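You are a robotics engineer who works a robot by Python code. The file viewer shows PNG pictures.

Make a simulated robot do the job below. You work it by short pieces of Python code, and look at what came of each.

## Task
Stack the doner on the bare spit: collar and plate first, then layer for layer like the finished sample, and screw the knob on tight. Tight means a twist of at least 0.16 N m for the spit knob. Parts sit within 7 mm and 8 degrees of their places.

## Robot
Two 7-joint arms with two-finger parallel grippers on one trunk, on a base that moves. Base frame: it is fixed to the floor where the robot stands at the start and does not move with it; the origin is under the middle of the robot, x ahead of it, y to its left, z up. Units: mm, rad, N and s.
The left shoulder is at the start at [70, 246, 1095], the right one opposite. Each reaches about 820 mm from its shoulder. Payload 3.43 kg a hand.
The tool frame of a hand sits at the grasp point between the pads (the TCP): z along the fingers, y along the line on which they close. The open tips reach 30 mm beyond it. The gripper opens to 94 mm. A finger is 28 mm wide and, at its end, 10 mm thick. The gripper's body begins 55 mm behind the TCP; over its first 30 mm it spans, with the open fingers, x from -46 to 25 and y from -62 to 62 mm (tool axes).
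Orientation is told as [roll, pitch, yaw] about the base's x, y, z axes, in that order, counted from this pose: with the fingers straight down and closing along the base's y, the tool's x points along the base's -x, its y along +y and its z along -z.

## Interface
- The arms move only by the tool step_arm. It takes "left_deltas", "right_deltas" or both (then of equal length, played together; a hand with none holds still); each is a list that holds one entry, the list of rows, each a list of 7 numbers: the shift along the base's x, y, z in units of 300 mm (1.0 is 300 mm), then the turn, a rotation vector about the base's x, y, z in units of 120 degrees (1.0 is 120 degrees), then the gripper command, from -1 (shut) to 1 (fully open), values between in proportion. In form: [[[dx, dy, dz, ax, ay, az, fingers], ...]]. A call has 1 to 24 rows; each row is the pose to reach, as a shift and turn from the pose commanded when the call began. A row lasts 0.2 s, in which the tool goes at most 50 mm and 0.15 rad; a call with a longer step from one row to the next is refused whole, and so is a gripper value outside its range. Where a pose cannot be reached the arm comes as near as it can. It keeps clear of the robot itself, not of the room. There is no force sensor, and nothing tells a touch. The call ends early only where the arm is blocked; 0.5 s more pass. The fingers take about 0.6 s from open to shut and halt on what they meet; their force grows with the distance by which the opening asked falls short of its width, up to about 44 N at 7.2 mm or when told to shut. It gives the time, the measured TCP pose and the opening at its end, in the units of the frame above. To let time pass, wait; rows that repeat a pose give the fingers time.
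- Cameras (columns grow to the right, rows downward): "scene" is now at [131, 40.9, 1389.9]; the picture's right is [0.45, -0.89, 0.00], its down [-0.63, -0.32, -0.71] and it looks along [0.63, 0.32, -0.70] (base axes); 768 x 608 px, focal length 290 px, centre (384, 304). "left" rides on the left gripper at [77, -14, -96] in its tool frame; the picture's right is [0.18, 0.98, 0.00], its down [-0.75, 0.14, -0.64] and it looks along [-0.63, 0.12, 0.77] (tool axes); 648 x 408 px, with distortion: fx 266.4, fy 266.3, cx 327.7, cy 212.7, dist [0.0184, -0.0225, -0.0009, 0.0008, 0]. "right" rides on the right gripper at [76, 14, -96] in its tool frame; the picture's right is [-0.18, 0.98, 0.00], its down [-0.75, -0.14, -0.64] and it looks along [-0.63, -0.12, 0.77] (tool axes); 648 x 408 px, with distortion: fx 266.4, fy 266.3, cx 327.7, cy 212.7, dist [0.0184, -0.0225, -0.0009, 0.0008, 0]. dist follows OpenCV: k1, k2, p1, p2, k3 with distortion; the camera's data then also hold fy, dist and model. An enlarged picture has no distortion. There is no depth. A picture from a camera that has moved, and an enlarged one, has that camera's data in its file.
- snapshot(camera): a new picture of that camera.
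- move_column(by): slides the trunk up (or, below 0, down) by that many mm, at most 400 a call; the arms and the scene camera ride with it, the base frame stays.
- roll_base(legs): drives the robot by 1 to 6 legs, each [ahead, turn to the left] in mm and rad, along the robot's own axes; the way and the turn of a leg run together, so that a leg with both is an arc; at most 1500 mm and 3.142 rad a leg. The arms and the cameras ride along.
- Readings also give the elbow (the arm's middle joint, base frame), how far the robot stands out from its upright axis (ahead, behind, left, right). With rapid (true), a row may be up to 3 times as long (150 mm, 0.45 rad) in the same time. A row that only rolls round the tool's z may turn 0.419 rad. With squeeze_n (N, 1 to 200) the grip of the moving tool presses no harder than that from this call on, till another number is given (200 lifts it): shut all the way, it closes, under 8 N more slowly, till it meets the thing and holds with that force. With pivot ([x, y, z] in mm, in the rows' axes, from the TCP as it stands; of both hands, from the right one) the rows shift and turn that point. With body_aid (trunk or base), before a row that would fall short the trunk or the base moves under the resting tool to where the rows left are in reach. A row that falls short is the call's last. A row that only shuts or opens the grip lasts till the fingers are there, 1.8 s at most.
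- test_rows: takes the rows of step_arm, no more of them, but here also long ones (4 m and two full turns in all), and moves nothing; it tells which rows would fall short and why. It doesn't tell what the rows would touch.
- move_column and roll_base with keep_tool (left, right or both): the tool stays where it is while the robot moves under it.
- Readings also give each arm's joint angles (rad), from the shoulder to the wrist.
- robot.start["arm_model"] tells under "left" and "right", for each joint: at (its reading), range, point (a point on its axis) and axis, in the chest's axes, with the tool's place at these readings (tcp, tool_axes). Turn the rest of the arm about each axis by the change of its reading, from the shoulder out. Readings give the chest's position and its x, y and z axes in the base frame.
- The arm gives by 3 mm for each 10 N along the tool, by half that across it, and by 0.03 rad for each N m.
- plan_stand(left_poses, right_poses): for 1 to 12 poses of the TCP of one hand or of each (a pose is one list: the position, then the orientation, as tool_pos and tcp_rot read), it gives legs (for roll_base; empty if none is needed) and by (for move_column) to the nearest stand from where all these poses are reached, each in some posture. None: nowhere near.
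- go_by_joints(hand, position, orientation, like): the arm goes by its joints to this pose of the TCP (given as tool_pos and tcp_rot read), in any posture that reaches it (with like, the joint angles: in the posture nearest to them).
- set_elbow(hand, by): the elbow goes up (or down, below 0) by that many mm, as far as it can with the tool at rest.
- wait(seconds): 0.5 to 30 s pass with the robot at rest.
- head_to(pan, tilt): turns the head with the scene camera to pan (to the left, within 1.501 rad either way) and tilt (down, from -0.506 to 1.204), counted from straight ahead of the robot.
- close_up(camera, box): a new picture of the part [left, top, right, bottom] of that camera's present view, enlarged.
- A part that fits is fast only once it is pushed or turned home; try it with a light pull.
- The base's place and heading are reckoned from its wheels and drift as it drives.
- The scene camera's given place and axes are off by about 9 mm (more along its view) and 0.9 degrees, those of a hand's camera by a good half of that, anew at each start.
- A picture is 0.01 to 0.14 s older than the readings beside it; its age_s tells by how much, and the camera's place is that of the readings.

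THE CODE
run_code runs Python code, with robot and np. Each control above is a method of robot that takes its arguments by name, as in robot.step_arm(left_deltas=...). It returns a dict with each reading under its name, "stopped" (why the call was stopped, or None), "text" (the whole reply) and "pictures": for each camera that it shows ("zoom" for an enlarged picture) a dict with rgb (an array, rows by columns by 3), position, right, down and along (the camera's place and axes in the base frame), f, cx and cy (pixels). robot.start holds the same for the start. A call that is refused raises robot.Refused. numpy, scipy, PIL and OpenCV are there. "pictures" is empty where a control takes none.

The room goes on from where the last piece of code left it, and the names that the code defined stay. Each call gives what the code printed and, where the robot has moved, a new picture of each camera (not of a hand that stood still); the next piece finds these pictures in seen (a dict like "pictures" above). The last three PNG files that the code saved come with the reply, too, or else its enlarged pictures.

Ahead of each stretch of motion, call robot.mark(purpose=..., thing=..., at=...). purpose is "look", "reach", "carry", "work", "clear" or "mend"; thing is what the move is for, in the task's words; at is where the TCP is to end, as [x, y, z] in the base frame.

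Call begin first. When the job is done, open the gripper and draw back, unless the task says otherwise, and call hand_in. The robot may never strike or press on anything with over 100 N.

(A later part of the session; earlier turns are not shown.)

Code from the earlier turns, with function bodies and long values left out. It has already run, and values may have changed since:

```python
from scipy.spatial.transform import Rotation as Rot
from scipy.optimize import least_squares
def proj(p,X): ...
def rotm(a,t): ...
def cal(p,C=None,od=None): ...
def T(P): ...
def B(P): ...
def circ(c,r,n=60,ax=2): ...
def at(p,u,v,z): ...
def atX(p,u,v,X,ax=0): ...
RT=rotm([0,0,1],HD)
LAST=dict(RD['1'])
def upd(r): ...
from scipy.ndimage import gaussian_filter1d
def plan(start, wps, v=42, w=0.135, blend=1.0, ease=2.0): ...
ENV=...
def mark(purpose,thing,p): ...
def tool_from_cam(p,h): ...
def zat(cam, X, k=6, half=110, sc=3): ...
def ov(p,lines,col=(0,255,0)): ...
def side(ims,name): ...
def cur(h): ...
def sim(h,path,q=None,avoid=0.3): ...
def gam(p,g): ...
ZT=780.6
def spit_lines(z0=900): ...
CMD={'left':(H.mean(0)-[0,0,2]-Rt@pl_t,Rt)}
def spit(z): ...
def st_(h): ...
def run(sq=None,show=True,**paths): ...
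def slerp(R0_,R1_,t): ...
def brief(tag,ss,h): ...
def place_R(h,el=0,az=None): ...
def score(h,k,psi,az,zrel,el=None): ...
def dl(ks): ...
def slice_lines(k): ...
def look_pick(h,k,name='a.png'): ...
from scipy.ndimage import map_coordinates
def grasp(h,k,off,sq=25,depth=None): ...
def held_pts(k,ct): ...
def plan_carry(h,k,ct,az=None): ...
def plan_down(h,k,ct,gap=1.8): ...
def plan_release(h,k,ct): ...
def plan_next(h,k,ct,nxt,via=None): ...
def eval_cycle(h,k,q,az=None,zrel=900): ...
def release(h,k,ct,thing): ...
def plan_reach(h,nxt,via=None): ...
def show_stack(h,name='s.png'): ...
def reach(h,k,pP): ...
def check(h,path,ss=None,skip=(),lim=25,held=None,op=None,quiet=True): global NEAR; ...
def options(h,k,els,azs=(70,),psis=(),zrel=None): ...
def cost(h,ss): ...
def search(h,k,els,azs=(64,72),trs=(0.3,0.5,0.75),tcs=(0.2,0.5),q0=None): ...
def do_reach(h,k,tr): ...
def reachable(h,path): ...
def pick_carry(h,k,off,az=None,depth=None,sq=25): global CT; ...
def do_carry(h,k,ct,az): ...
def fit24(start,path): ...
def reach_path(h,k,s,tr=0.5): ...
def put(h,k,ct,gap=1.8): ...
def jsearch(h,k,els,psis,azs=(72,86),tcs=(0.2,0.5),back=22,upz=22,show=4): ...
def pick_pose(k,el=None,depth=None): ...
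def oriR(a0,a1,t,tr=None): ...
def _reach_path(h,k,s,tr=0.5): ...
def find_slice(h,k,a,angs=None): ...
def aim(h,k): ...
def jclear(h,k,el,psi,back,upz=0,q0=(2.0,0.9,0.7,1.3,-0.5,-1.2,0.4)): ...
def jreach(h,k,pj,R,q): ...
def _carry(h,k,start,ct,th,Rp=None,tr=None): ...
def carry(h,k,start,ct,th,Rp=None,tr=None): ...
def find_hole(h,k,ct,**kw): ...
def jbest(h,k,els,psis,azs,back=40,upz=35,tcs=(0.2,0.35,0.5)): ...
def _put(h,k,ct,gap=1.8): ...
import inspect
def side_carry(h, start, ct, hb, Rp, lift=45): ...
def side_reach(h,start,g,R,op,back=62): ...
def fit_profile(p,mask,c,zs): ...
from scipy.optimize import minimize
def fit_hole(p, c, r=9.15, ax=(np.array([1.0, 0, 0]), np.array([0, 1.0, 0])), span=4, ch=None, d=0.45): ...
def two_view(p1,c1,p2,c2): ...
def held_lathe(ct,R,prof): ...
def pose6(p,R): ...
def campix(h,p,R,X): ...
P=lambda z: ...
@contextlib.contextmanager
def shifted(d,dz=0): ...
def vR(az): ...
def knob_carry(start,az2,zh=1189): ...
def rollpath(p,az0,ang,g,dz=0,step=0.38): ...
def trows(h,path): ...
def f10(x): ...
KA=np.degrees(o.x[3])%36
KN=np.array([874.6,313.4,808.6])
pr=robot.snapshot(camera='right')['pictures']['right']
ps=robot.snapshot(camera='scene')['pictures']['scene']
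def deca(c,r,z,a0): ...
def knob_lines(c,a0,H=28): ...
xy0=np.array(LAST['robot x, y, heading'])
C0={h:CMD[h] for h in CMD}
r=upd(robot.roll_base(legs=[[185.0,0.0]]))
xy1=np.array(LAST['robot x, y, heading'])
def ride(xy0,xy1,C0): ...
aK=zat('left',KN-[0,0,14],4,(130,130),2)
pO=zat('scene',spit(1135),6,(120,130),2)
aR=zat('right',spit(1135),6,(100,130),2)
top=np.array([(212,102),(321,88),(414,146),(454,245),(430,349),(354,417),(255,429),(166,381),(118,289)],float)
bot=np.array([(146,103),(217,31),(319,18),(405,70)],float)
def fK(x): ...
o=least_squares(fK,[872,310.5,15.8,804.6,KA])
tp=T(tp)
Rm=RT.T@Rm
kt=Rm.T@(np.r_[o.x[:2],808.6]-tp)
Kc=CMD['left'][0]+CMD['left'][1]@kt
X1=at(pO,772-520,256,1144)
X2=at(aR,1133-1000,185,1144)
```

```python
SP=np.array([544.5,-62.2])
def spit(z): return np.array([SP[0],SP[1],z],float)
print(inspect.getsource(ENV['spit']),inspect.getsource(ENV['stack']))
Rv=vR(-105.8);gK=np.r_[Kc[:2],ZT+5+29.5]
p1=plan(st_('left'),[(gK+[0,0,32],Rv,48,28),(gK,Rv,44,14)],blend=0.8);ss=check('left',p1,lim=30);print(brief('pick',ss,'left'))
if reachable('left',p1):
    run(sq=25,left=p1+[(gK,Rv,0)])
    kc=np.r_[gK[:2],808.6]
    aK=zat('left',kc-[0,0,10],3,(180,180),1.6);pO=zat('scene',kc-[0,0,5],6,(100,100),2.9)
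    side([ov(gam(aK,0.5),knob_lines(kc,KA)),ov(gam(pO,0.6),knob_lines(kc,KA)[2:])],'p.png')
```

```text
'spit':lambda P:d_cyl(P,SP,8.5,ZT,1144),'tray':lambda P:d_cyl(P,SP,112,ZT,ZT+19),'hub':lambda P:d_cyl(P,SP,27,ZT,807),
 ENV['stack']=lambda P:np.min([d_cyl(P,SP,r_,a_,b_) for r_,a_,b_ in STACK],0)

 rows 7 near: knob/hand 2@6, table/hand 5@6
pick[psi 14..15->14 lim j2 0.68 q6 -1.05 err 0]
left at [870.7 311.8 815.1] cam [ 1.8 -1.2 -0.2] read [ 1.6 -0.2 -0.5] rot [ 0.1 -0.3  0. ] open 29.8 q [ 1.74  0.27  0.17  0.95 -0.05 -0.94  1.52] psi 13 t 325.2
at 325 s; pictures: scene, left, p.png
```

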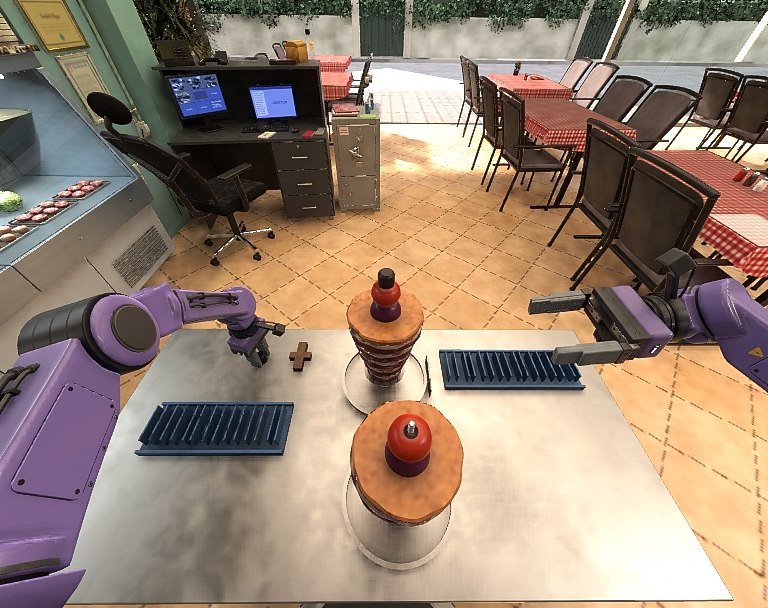

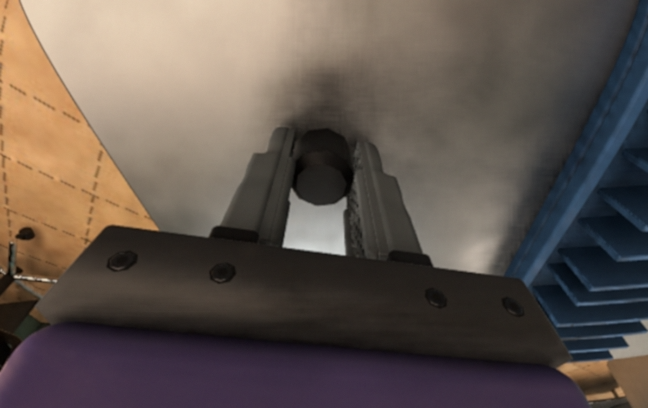

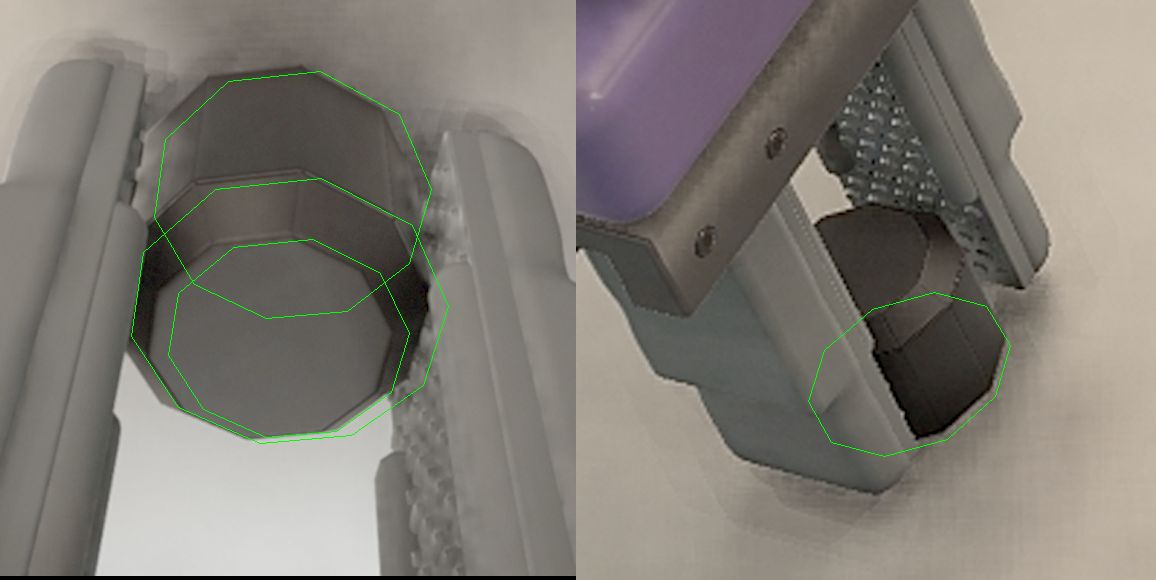

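```python
top=np.array([(191,181),(304,170),(398,219),(162,404),(246,441),(333,432)],float);bot=np.array([(209,77),(302,66),(380,110)],float)
def fK2(x):
    a=proj(cal(aK),B(deca(x,15.8,x[2]-4.1,x[3])));b_=proj(cal(aK),B(deca(x,15.8,x[2]-28,x[3])))
    return np.concatenate([P[np.argmin(np.linalg.norm(P-u,axis=1))]-u for P,U in((a,top),(b_,bot)) for u in U])
o=least_squares(fK2,[872,311,808.6,KA]);print(o.x,np.abs(o.fun).max())
tp,Rm=cur('left');ktop=Rm.T@(o.x[:3]-tp);print('knob top in tool',ktop)
s=st_('left')
for az2 in(-106,-125,-145):
    p6=knob_carry(s,az2);s6=sim('left',p6);s7=sim('left',plan(p6[-1],[(spit(1160),p6[-1][1],0,10)]),s6[-1]['q'])
    s8=sim('left',rollpath(spit(1160),az2,324,0),s7[-1]['q']);print(az2,len(p6),brief('carry',s6+s7,'left'),s7[-1]['q'],s7[-1]['el'].round(),'q6',np.array([x['q'][5] for x in s8[2::3]]),'q7',np.array([x['q'][6] for x in s8[2::3]]))
    path=[p6[i] for i in(3,7,10,13,16,len(p6)-1)]+[(spit(1160),vR(az2),0)]+[(spit(1160),vR(az2-24*i),0) for i in range(1,17)]
    trows('left',path)
```

```text
[872.39 310.55 809.55   2.18] 4.305017413597284
knob top in tool [0.11 0.11 5.39]
-106 20 carry[psi 10..34->18 lim j1 0.02 q6 -1.44 err 0] [ 2.86  0.09  1.07  1.99  0.04 -1.31  2.86] [ 423.  226. 1473.] q6 [-1.49 -1.75 -2.06 -2.42 -2.82] q7 [ 2.08  1.25  0.4  -0.42 -1.18]
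every row is in reach
-125 20 carry[psi 13..34->26 lim j1 0.02 q6 -1.45 err 0] [ 2.75  0.14  1.14  1.99 -0.07 -1.36  2.65] [ 450.  240. 1462.] q6 [-1.57 -1.85 -2.18 -2.56 -2.83] q7 [ 1.86  1.01  0.17 -0.62 -1.5 ]
every row is in reach
-145 20 carry[psi 13..33->26 lim j1 0.03 q6 -1.46 err 0] [ 2.75  0.14  1.14  1.99 -0.07 -1.36  2.31] [ 451.  241. 1461.] q6 [-1.58 -1.85 -2.18 -2.57 -2.83] q7 [ 1.51  0.67 -0.18 -0.97 -1.85]
every row is in reach
at 325 s; pictures: scene
```

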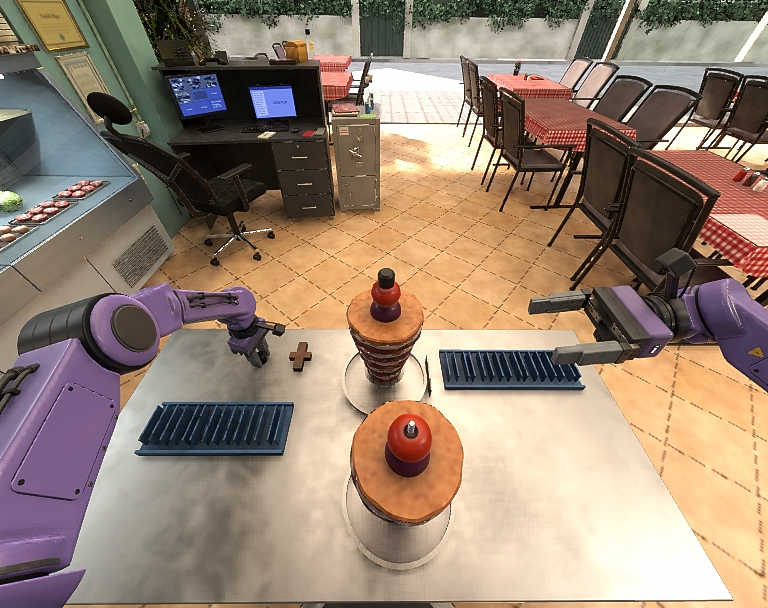

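```python
def knob_carry(start,az2,zh=1186):
    p0,R0,_=start;Rp=vR(az2);ph=spit(zh)
    return plan(start,[(p0+[0,0,50],R0,0,26),(np.array([715,150,zh-40.]),slerp(R0,Rp,.8),0,44),(ph+[35,40,9],Rp,0,42),(ph,Rp,0,26)],blend=1.0)
AZ=-120;p6=knob_carry(st_('left'),AZ);ENV.pop('knob',None)
held=np.vstack([circ([0,0,z],r,20) for r,z in[(16,34.5),(8,34.5),(2,34.5),(16,6)]])
ss=check('left',p6,skip=('table',),held=held,op=30,lim=60);print(brief('carry',ss,'left'),ss[-1]['q'])
if min([v[0] for v in NEAR.values()]+[99])>6 and reachable('left',p6):
    mark("carry","spit knob",spit(1160));run(left=p6)
    kc=CMD['left'][0]-[0,0,6];ka=KA+AZ+105.8
    aK=zat('left',kc-[0,0,20],2.5,(150,180),1.5);pO=zat('scene',spit(1150),5,(120,140),1.9);aR=zat('right',spit(1152),5,(120,140),1.9)
    side([ov(gam(aK,0.6),knob_lines(kc,ka)+[circ(spit(1119.8),9.15)]),ov(gam(pO,0.6),knob_lines(kc,ka)[2:]+spit_lines()[:1]),ov(gam(aR,0.6),knob_lines(kc,ka)[1:]+spit_lines()[:2])],'p.png')
```

```text
rows 20 near: spit/held 7@19, spit/hand 14@19, stack/held 32@19, stack/hand 37@19
carry[psi 12..19->16 lim j1 0.03 q6 -1.42 err 0] [ 2.9   0.1   1.06  1.94  0.12 -1.4   2.61]
left at [ 544.5  -62.2 1186. ] cam [2.  0.1 0.3] read [ 2.2  0.9 -1.1] rot [-0.  -0.4  0.4] open 29.7 q [ 2.88  0.11  1.09  1.94  0.08 -1.4   2.65] psi 19 t 329.7
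at 330 s; pictures: scene, left, p.png
```

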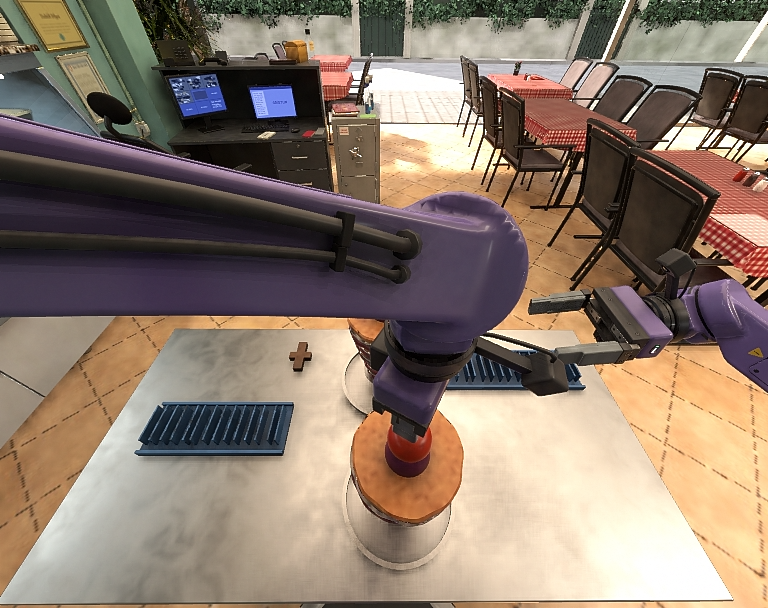

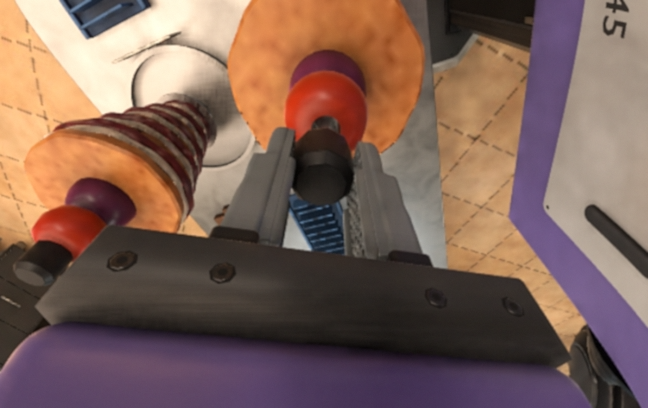

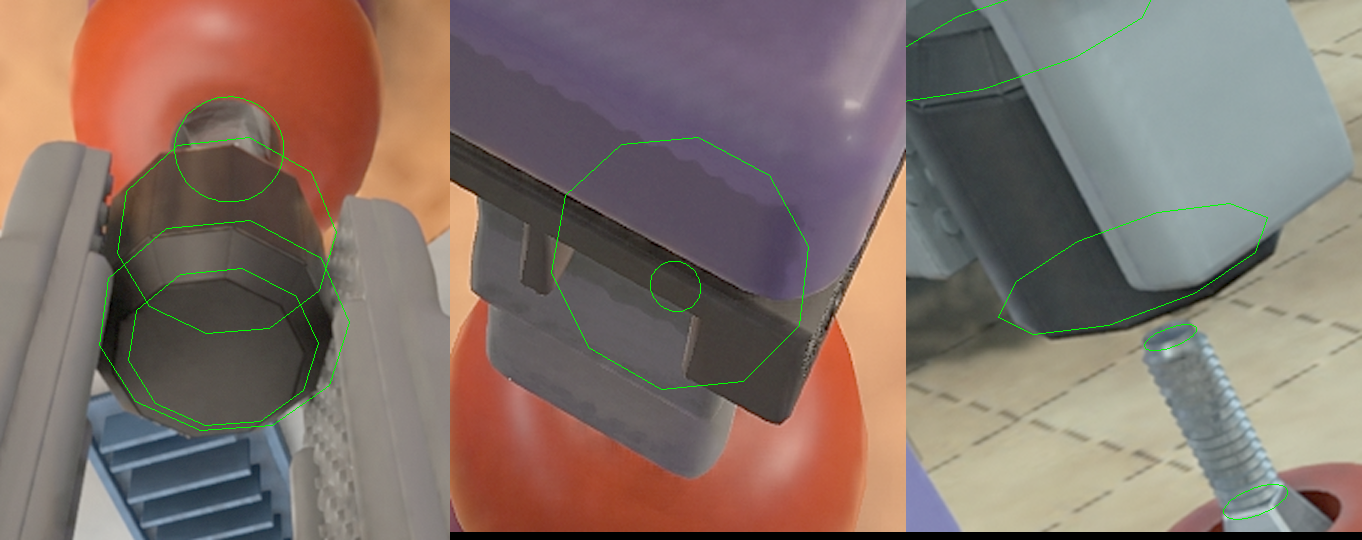

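```python
aR=zat('right',spit(1155),6,(190,190),2.2);ov(gam(aR,0.55),[]).save('c.png')
aK=zat('left',spit(1125),4,(210,200),2);ov(gam(aK,0.6),[]).save('t.png')
```

```text
at 330 s; pictures: c.png, t.png
```

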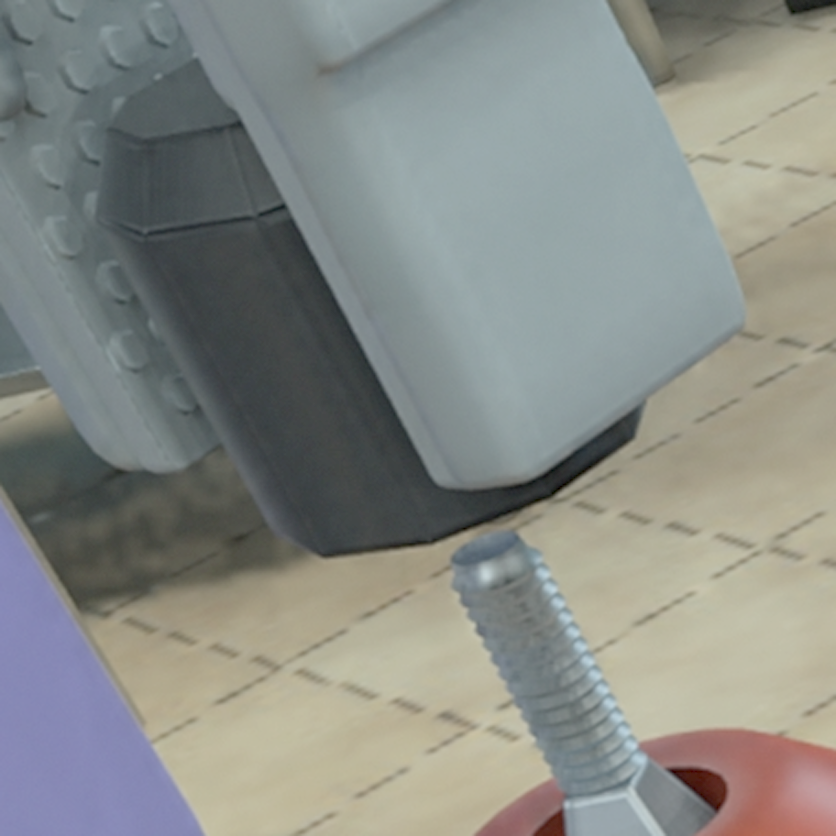

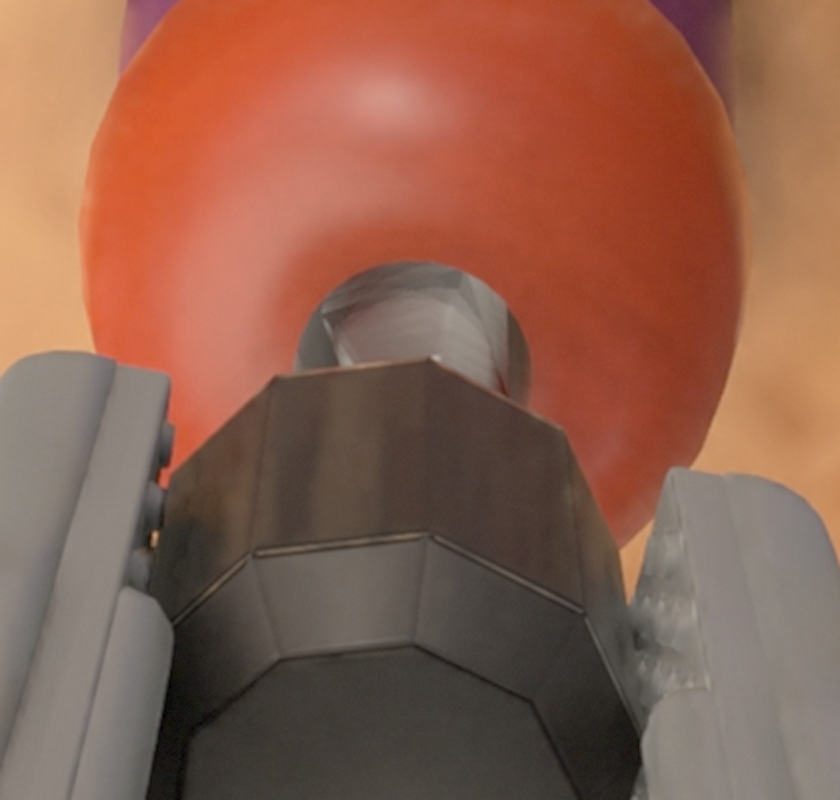

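```python
Rb=np.array([(273,535),(328,556),(432,541),(551,495),(636,437)],float);Ru=np.array([(98,222),(146,236),(257,217)],float)
Lb=np.array([(274,378),(433,357),(564,430)],float);Lu=np.array([(173,622),(252,553),(429,535),(584,612)],float)
Lh=np.array([(298,360),(330,293),(405,261),(470,273),(515,320),(530,380)],float)
def near(P,U): return np.concatenate([P[np.argmin(np.linalg.norm(P-u,axis=1))]-u for u in U])
def fJ(x):
    dR,dL=x[4:7],x[7:10];pr_=lambda p,P,d:proj(cal(p),B(P+d));r=[]
    b_=deca(x,15.8,x[2],x[3]);u_=deca(x,15.8,x[2]+23.9,x[3])
    r+=[near(pr_(aR,b_,dR),Rb)/2,near(pr_(aR,u_,dR),Ru)/2,(pr_(aR,spit(1143.5)[None],dR)[0]-(485,548))/2]
    r+=[near(pr_(aK,b_,dL),Lb)/2,near(pr_(aK,u_,dL),Lu)/2,near(pr_(aK,circ([544.3,-62.65,1119.8],9.15,720),dL),Lh)/3,dR/1.5,dL/1.5]
    return np.concatenate(r)
o=least_squares(fJ,np.r_[546.5,-62,1152,ka,np.zeros(6)],diff_step=None,x_scale=1);print(o.x,np.abs(o.fun).max());KB=o.x[:3].copy();KA2=o.x[3]
print('off',KB-spit(1143.5))
```

```text
[ 546.02  -61.09 1149.79  -12.04    0.08   -0.67    1.31    1.43    1.97   -4.55] 11.305532487498738
off [1.52 1.11 6.29]
at 330 s; pictures: none, as the robot has not moved
```

```python
def fJ(x):
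    dR,dL=x[4:7],x[7:10];pr_=lambda p,P,d:proj(cal(p),B(P+d));r=[]
    b_=deca(x,x[10],x[2],x[3]);u_=deca(x,x[10],x[2]+x[11],x[3])
    r+=[near(pr_(aR,b_,dR),Rb)/2,near(pr_(aR,u_,dR),Ru)/2,(pr_(aR,spit(1143.5)[None],dR)[0]-(485,548))/2]
    r+=[near(pr_(aK,b_,dL),Lb)/2,near(pr_(aK,u_,dL),Lu)/2,near(pr_(aK,circ([544.3,-62.65,1119.8],9.15,720),dL),Lh)/3,dR/1.5,dL/1.5]
    return np.concatenate(r)
o=least_squares(fJ,np.r_[546.5,-62,1152,ka,np.zeros(6),15.8,23.9]);print(o.x,np.abs(o.fun).max());print(o.fun.round(1));KB=o.x[:3].copy();KA2=o.x[3]
print('off',KB-spit(1143.5));x=o.x
side([ov(gam(aR,0.55),[deca(x,x[10],x[2],x[3])+x[4:7],deca(x,x[10],x[2]+x[11],x[3])+x[4:7],circ(spit(1143.5)+x[4:7],3.1)]).resize((660,660)),ov(gam(aK,0.6),[deca(x,x[10],x[2],x[3])+x[7:10],deca(x,x[10],x[2]+x[11],x[3])+x[7:10],circ([544.3,-62.65,1119.8],9.15)+x[7:10],spit_lines()[-1]+x[7:10]]).resize((693,660))],'p.png')
```

```text
[ 546.02  -61.15 1149.84  -12.06    0.85   -2.23    1.86    1.32    1.76   -3.92   15.75   23.64] 11.068434123224051
[  1.5  -2.1  -1.5  -0.4  -0.7   0.9  -0.6   1.6  -1.5   1.6   0.7  -2.9   1.1  -0.2   1.2   1.2  -0.6   0.3   7.8  -0.4   1.2   2.3  -1.5   0.3
 -10.9  11.1   6.6  -4.3   1.6  -3.8  -4.   -4.8   0.9   0.1   0.2   0.4  -0.   -0.4  -0.3   0.3  -0.1   0.1  -1.2   0.    0.6  -1.5   1.2   0.9
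   1.2  -2.6]
off [1.52 1.05 6.34]
at 330 s; pictures: p.png
```

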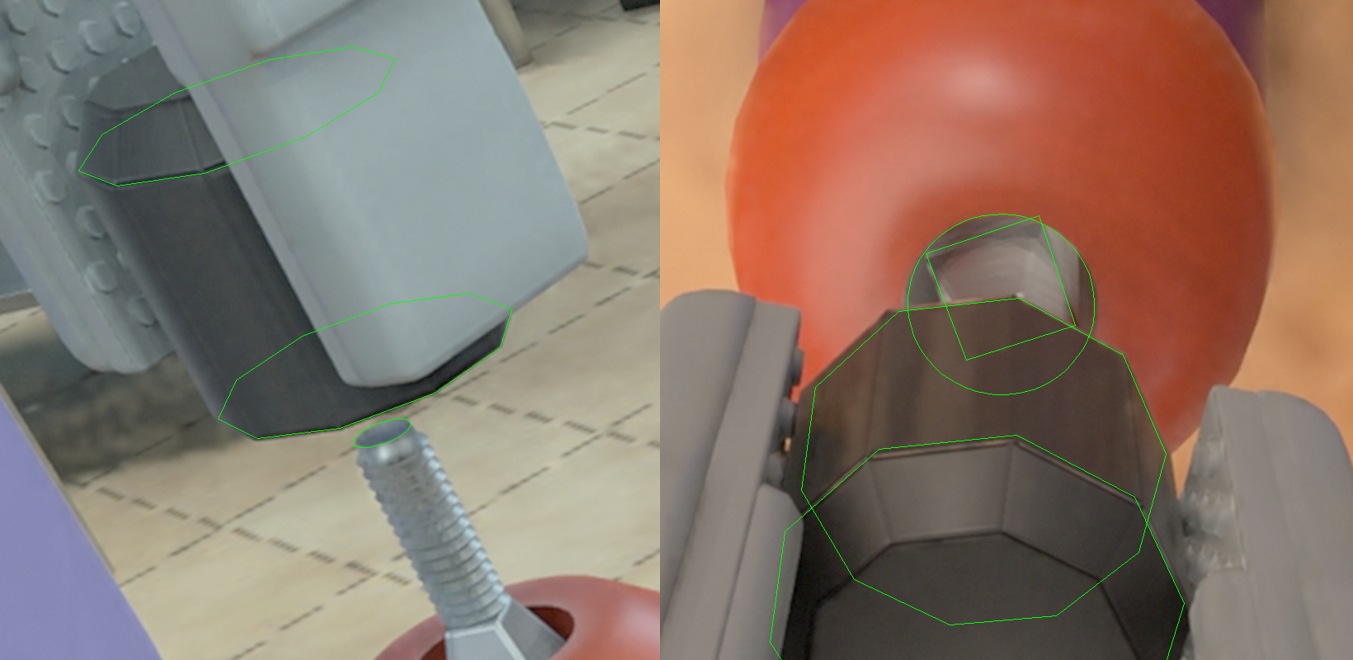

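```python
Lu=Lu[1:]
o=least_squares(fJ,np.r_[546.5,-62,1152,ka,np.zeros(6),15.8,23.9]);print(o.x,np.abs(o.fun).max());print(o.fun.round(1));KB=o.x[:3].copy();KA2=o.x[3]
print('off',KB-spit(1143.5));x=o.x
c=cur('left');print('by reading',c[0]+c[1]@np.array([0.1,0.1,34])-spit(1143.5))
side([ov(gam(aR,0.55),[deca(x,x[10],x[2],x[3])+x[4:7],deca(x,x[10],x[2]+x[11],x[3])+x[4:7],circ(spit(1143.5)+x[4:7],3.1)]).resize((660,660)),ov(gam(aK,0.6),[deca(x,x[10],x[2],x[3])+x[7:10],deca(x,x[10],x[2]+x[11],x[3])+x[7:10],circ([544.3,-62.65,1119.8],9.15)+x[7:10],spit_lines()[-1]+x[7:10]]).resize((693,660))],'p.png')
```

```text
[ 545.98  -61.4  1150.05  -11.15   -0.4     0.59    0.84    0.68    0.01    1.24   16.03   23.85] 2.2674025173180326
[ 0.1 -1.4 -1.8 -0.   0.   0.8  0.5  0.9 -0.7  0.6 -0.8 -2.3  0.7  0.1  1.9  1.  -0.1  0.3  1.9 -0.2 -0.6  0.7  1.2 -0.1 -1.   0.6 -0.5 -0.7 -0.5
 -0.3 -0.3 -0.1  0.1 -0.1  0.1 -0.2 -0.2  0.5  0.3 -0.  -0.1  0.1 -0.3  0.4  0.6  0.5  0.   0.8]
off [1.48 0.8  6.55]
by reading [2.13 0.03 8.75]
at 330 s; pictures: p.png
```

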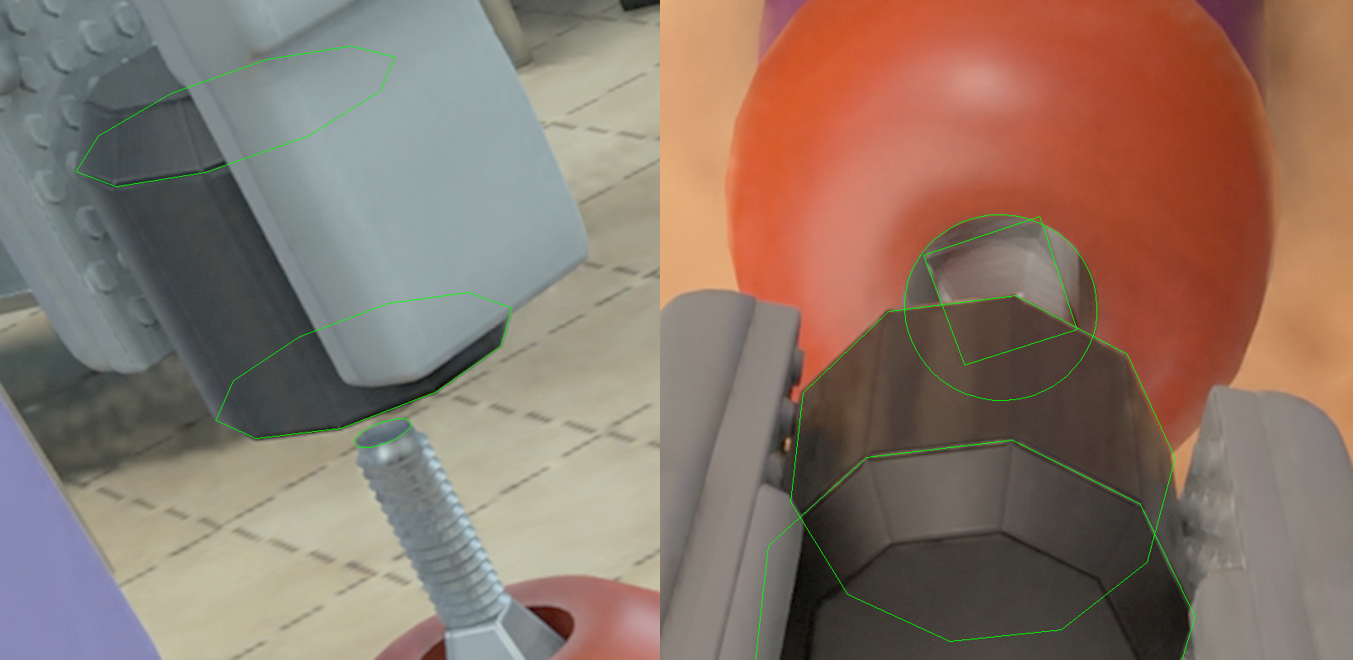

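```python
AX=CMD['left'][0][:2]-(KB[:2]-SP);HZ=CMD['left'][0][2]-KB[2];dRc=x[4:7].copy();dLc=x[7:10].copy();print(AX,HZ)
Pk=lambda zb:np.r_[AX,zb+HZ]
def kl(zb,a): return [deca(SP,16,zb,a),deca(SP,16,zb+23.9,a),deca(SP,11.8,zb+28,a)]
def klook(zb,a,name='p.png'):
    global aR,aK
    aR=zat('right',spit(zb+8),6,(190,190),1.7);aK=zat('left',spit(zb+10),3,(200,200),1.6)
    c=cur('left');d=c[0]-CMD['left'][0]
    side([ov(gam(aR,0.55),[L+dRc for L in kl(zb,a)]),ov(gam(aK,0.6),[L+d+np.r_[AX-SP,0] for L in kl(zb,a)[1:]])],name)
Rz=vR(AZ)
p7=plan(st_('left'),[(Pk(1147.5),Rz,0,3),(Pk(1137.5),Rz,0,5)],blend=0.6)
run(left=p7);klook(1137.5,KA2)
```

```text
[543.02 -63.  ] 35.949714582775414
left at [ 543.   -63.  1173.4] cam [ 1.9  0.7 -0.4] read [-0.1  1.5  0.1] rot [ 0.1 -0.4  0.4] open 29.7 q [ 2.87  0.1   1.08  1.97  0.06 -1.35  2.64] psi 19 t 331.0
at 331 s; pictures: scene, left, p.png
```

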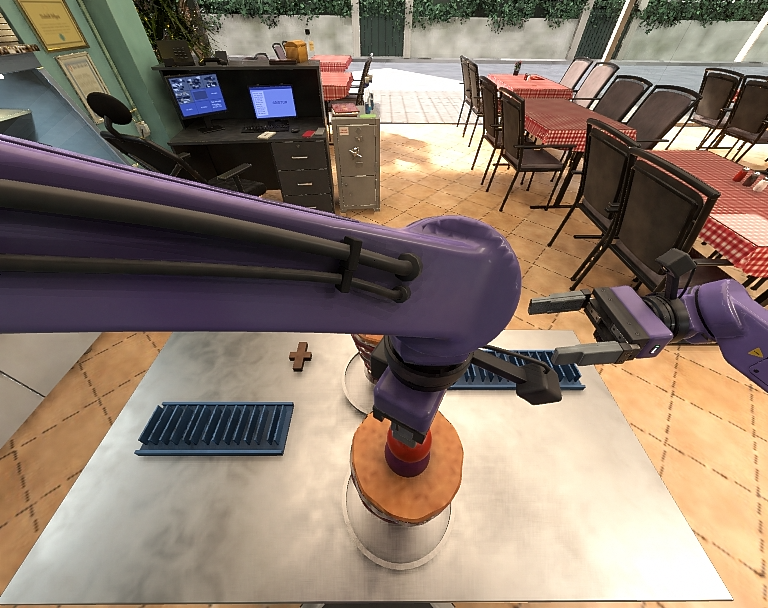

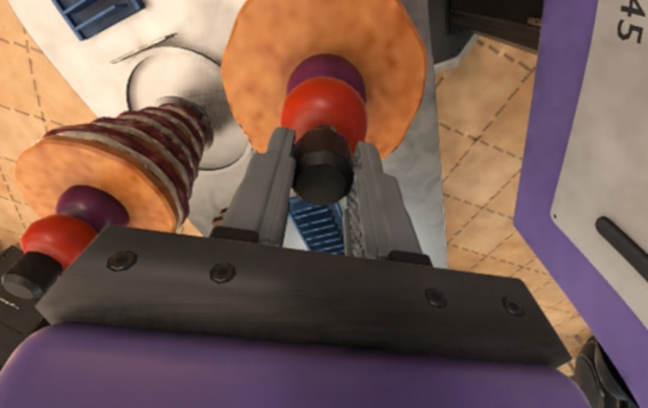

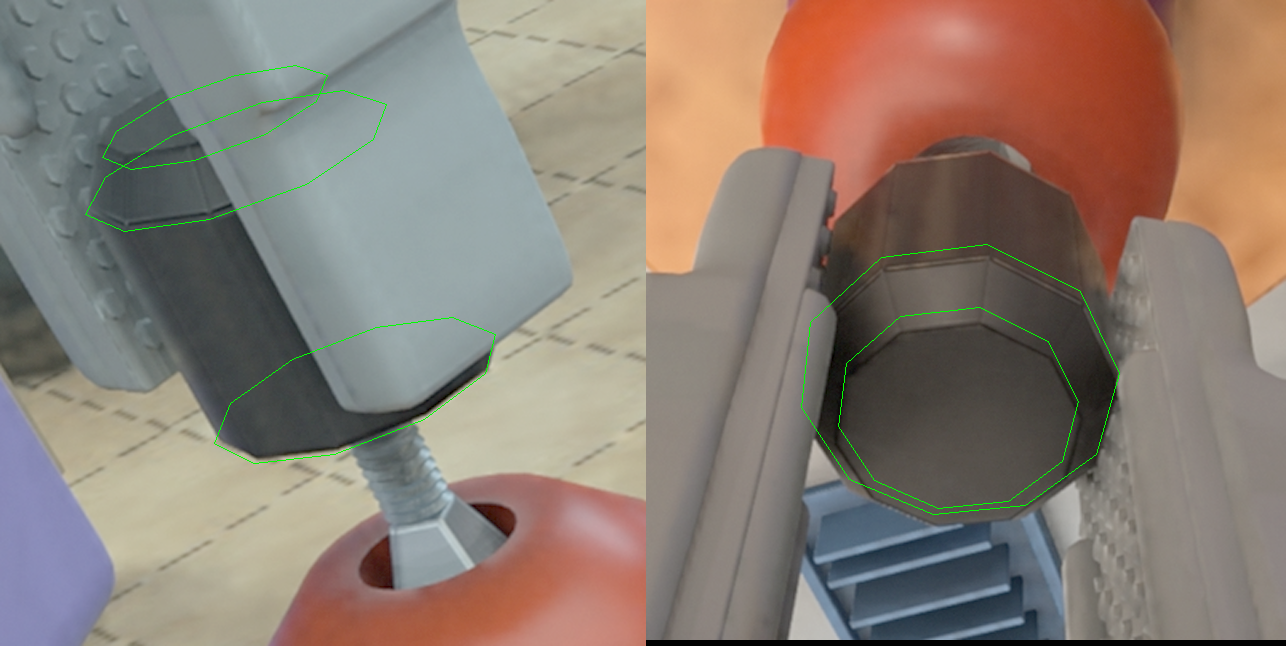

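```python
def kz(zb,show=False):
    # height of the knob's lower rim, from the right camera: dark above, lighter below
    p=zat('right',spit(zb+8),6,(190,190),1.7);g=np.log(gaussian_filter1d(gaussian_filter1d(p['rgb'].astype(float).max(2),1,0),1,1)+8);q=cal(p)
    o=T(q['position']);a0=np.arctan2(*(o-spit(zb))[1::-1]);t=a0+np.radians(np.linspace(-62,62,60));zs=np.arange(zb-4,zb+12,0.1)
    v=[]
    for z in zs:
        uv=proj(q,B(np.c_[SP[0]+15.7*np.cos(t),SP[1]+15.7*np.sin(t),np.full(60,z)]+dRc));v.append(map_coordinates(g,[uv[:,1],uv[:,0]],order=1))
    v=np.array(v);d=np.clip(v[:-8]-v[8:],0,0.8).mean(1);i=d.argmax()
    return round(zs[i]+0.4,2),round(d[i],2)
print(kz(1137.5))
for zb in(1130,1124):
    run(left=plan(st_('left'),[(Pk(zb),Rz,0,4.5)],blend=0.5));m=kz(zb);print(zb,m)
    if m[0]-zb>1.6: break
klook(m[0],KA2)
```

```text
(np.float64(1138.0), np.float64(0.78))
left at [ 543.   -63.  1165.9] cam [ 0.8 -0.   0.8] read [1.  0.8 0.3] rot [ 0.  -0.4  0.4] open 29.7 q [ 2.86  0.09  1.07  1.98  0.05 -1.33  2.63] psi 19 t 331.9
1130 (np.float64(1130.6), np.float64(0.8))
left at [ 543.   -63.  1159.9] cam [0.1 0.1 4.4] read [0.2 1.2 3.1] rot [ 0.1 -0.3  0.4] open 29.7 q [ 2.85  0.09  1.08  1.98  0.03 -1.33  2.64] psi 20 t 332.7
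1124 (np.float64(1127.5), np.float64(0.68))
at 333 s; pictures: scene, left, p.png
```

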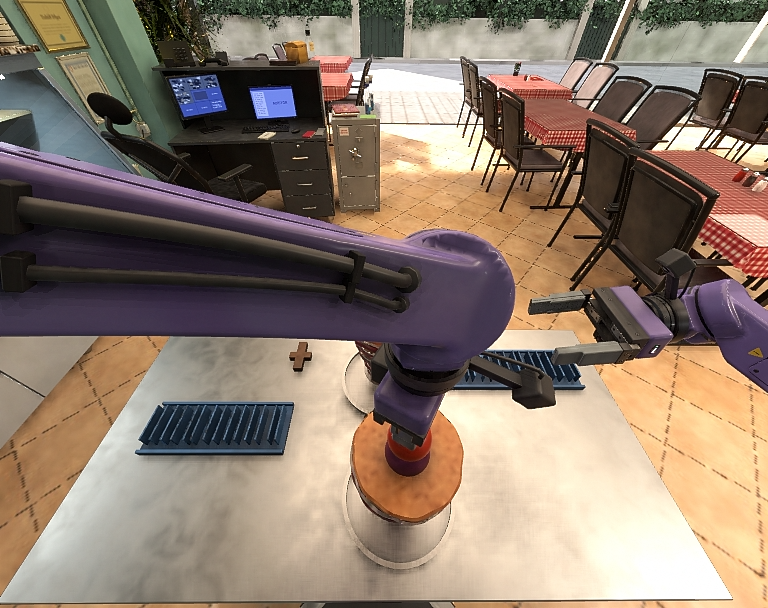

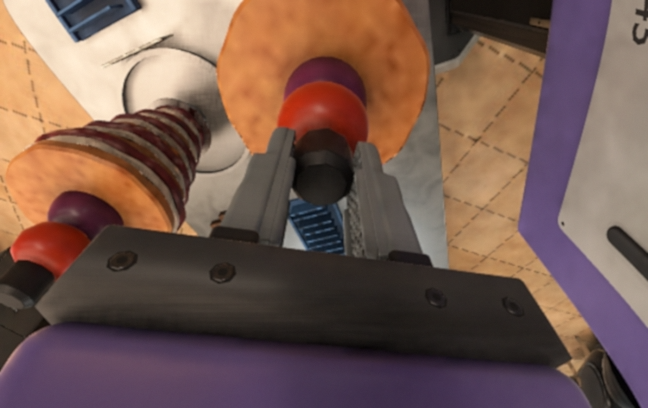

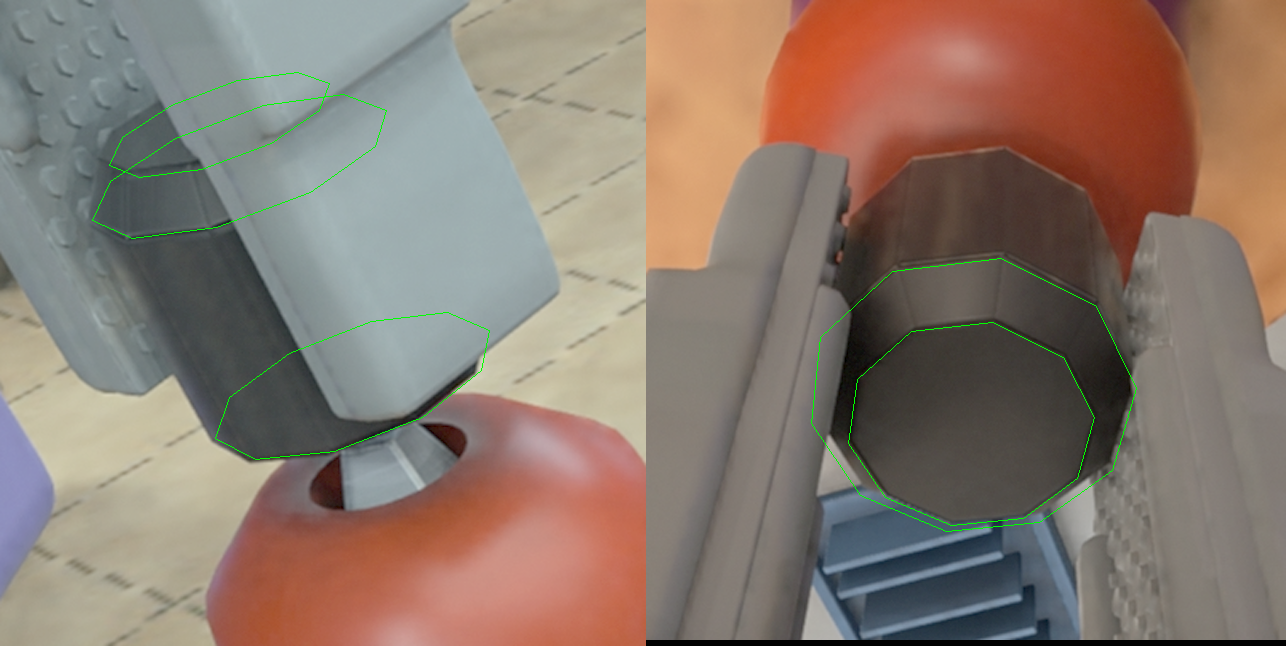

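```python
SM=np.array([811,-36.])
pS=zat('right',np.r_[SM,1122],6,(190,190),2.2);ov(gam(pS,0.6),[]).save('c.png')
pL=zat('left',np.r_[SM,1125],5,(200,200),2);ov(gam(pL,0.6),[]).save('t.png')
```

```text
at 333 s; pictures: c.png, t.png
```

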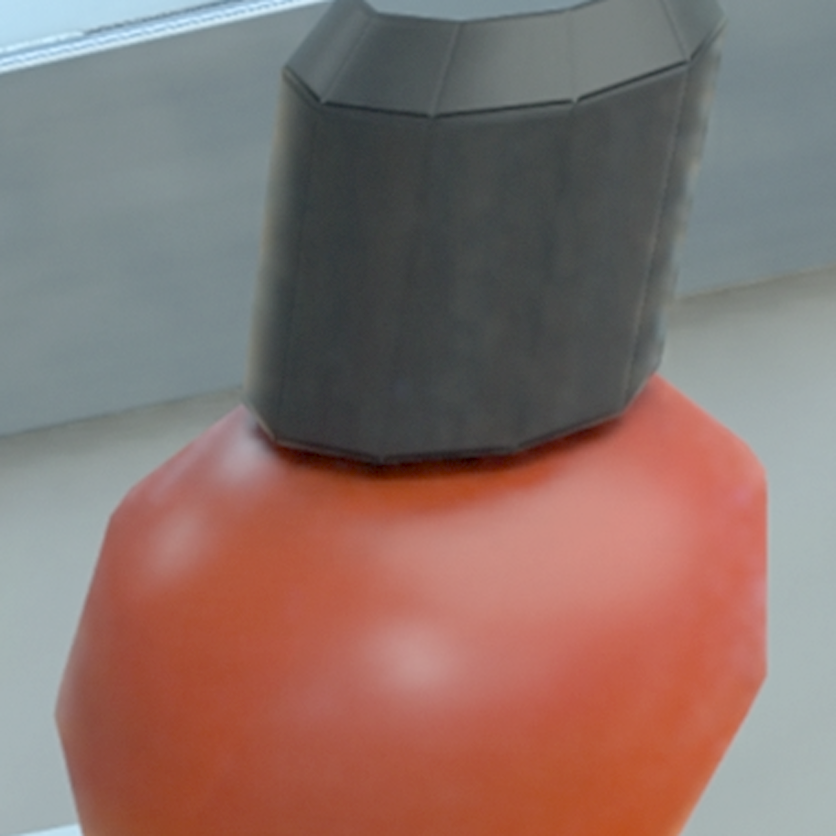

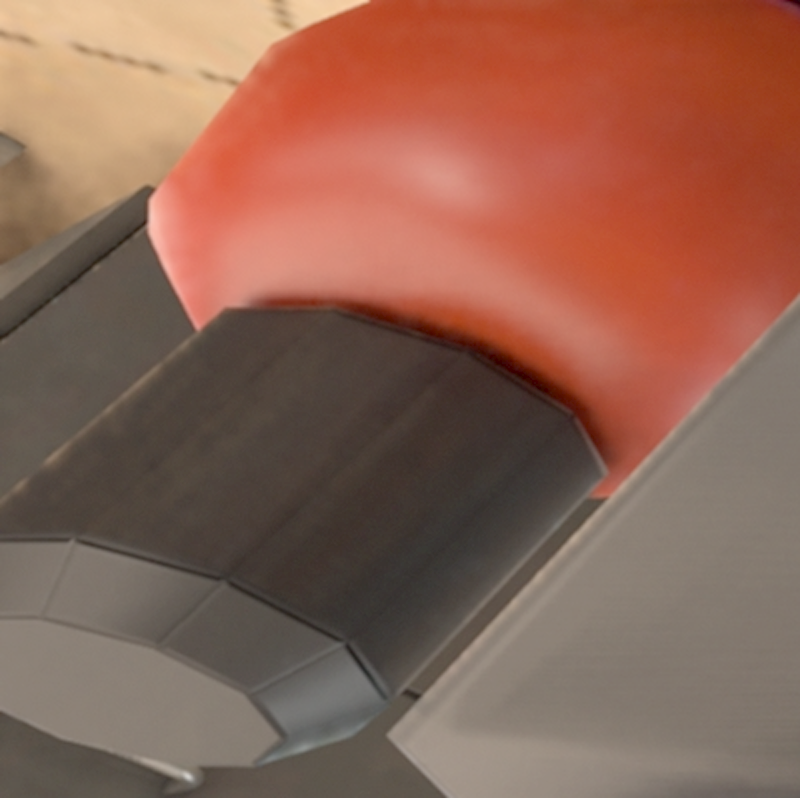

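```python
mark("work","spit knob",Pk(1120.5))
ZC=1124.0;TURN=0
def stroke(ang,dz,g=0,sq=None,step=0.38):
    global AZ
    p=rollpath(CMD['left'][0],AZ,ang,g,dz,step);r=run(sq=sq,left=p);AZ-=ang;return r
SREF=zat('scene',spit(1047),2.5,(170,170),1.5)
r=stroke(144,-0.2);TURN+=144;print(kz(1126));print(r['text'][-420:])
klook(1127,KA2-144)
```

```text
left at [ 543.   -63.  1159.7] cam [0.4 1.3 3.3] read [0.8 2.2 2.8] rot [-0.3  0.1  0.7] open 29.7 q [ 2.16  0.27  1.59  1.98 -0.41 -1.81  0.83] psi 64 t 334.6
(np.float64(1127.2), np.float64(0.48))
3, 1.948, 0.182, -1.478, 2.126]
right_elbow: [542.0, -364.3, 1179.9]
left joints allow a turn about the tool's z of: [4.712, -2.967]
trunk travel left (down, up): [-778.0, 62.0]
robot x, y, heading: [241.1, 89.0, 0.415]
stands out: [474.0, 272.0, 350.0, 599.0]
chest position: [240.2, 90.0, 1198.5]
chest axes: [[0.9153, 0.4029, 0.0004], [-0.4028, 0.9153, -0.0007], [-0.0006, 0.0005, 1.0]]
head pan, tilt: [0.002, 0.782]
at 335 s; pictures: scene, left, p.png
```

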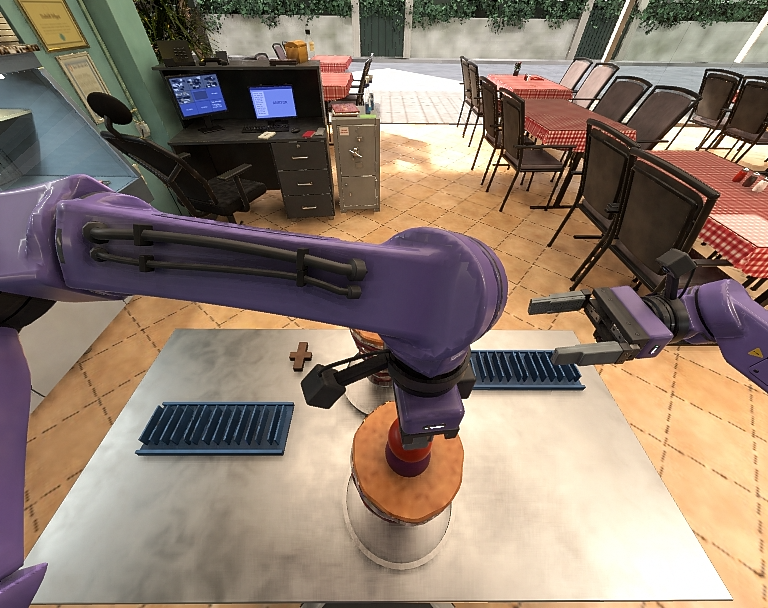

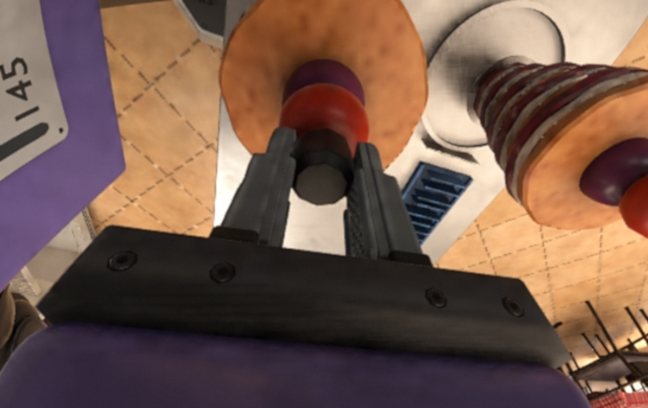

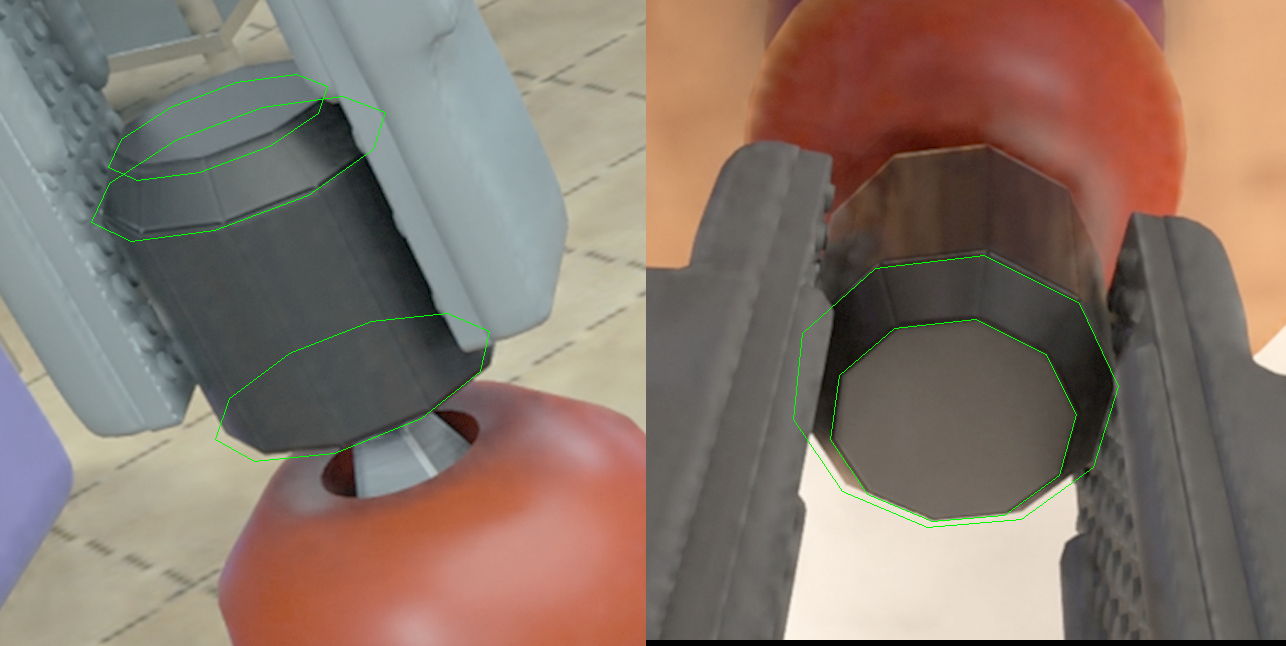

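```python
def kmeas(zb,a,img=None):
    # knob's lower rim and heading, with the tomato's hole as the reference in the same picture
    p=zat('right',spit(1130),6,(200,200),1.7);q=cal(p);rgb=p['rgb'].astype(float)
    sm=lambda g:gaussian_filter1d(gaussian_filter1d(g,0.9,0),0.9,1)
    gr=np.log(sm(rgb[...,0])+8);gm=np.log(sm(rgb.max(2))+8)
    o=T(q['position']);dv=spit(1120)-o;dv/=np.linalg.norm(dv);u=np.cross(dv,[0,0,1.]);u/=np.linalg.norm(u);a0=np.arctan2(-dv[1],-dv[0])
    S=lambda g,P:(lambda uv:map_coordinates(g,[uv[:,1],uv[:,0]],order=1,mode='nearest'))(proj(q,B(P)))
    t=a0+np.radians(np.linspace(-100,100,70));U=np.c_[np.cos(t),np.sin(t),0*t];c0=np.array([544.3,-62.65,1119.8])
    def s1(x):
        c=c0+u*x[0]+[0,0,x[1]];return -np.clip(S(gr,c+U*9.9)-S(gr,c+U*8.5),0,0.6).mean()
    return p,q,gm,gr,S,u,s1,c0,a0
def grid_min(f,rs):
    import itertools
    G=[(f(x),x) for x in itertools.product(*rs)];v,x=min(G);x=np.array(x)
    o=minimize(f,x,method='Nelder-Mead',options=dict(initial_simplex=np.vstack([x,x+np.diag([(r[1]-r[0])*.6 for r in rs])]),xatol=.01,fatol=1e-4));return o.x,-o.fun
def kfit(zb,a,name='p.png',hole=True):
    p,q,gm,gr,S,u,s1,c0,a0=kmeas(zb,a)
    x,v1=grid_min(s1,[np.arange(-3,3.1,.3),np.arange(-3,3.1,.3)]);d=u*x[0]+[0,0,x[1]]
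    def ring(z,aa,l):
        t=a0+np.radians(np.linspace(-60,60,70));r=16*np.cos(np.pi/10)/np.cos((t-np.radians(aa))%(np.pi/5)-np.pi/10)
        return np.c_[SP[0]+r*np.cos(t),SP[1]+r*np.sin(t),np.full(70,z)]+d+u*l
    def s2(y):
        P=ring(y[0],y[1],y[2]);return -np.clip(S(gm,P-[0,0,.3])-S(gm,P+[0,0,.3]),0,0.7).mean()
    y,v2=grid_min(s2,[np.arange(zb-2.5,zb+2.6,.25),a+np.arange(-16,17,4.),np.arange(-1,1.1,.5)])
    im=ov(gam(p,0.6),[circ(c0+d,9.15)]+[L+d+u*y[2] for L in kl(y[0],y[1])[:2]])
    if name: im.save(name)
    print('knob z %.2f heading %.1f (hand %.1f) side %.2f | cam shift %s scores %.2f %.2f'%(y[0],y[1]%36,a%36,y[2],x.round(2),v1,v2));return y,im
y1,i1=kfit(1127,KA2-TURN,None)
r=stroke(180,-0.5);TURN+=180
y2,i2=kfit(1126.5,KA2-TURN,None);side([i1,i2],'p.png');print([l for l in r['text'].splitlines() if 'allow' in l or 'left_elbow' in l])
```

```text
knob z 1128.28 heading 24.5 (hand 24.8) side -0.42 | cam shift [1.36 0.03] scores 0.35 0.63
left at [ 543.   -63.  1159.2] cam [ 1.  -0.1  4.1] read [0.7 1.7 4.1] rot [ 0.1 -0.2  0.4] open 29.7 q [ 1.66  0.15  1.97  1.98 -0.36 -2.46 -1.75] psi 97 t 336.8
!!! large pose error left
knob z 1127.57 heading 23.3 (hand 24.8) side -0.18 | cam shift [ 1.5 -0. ] scores 0.33 0.61
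['left_elbow: [463.0, 474.9, 1235.9]', "left joints allow a turn about the tool's z of: [1.571, -6.109]"]
at 337 s; pictures: scene, left, p.png
```

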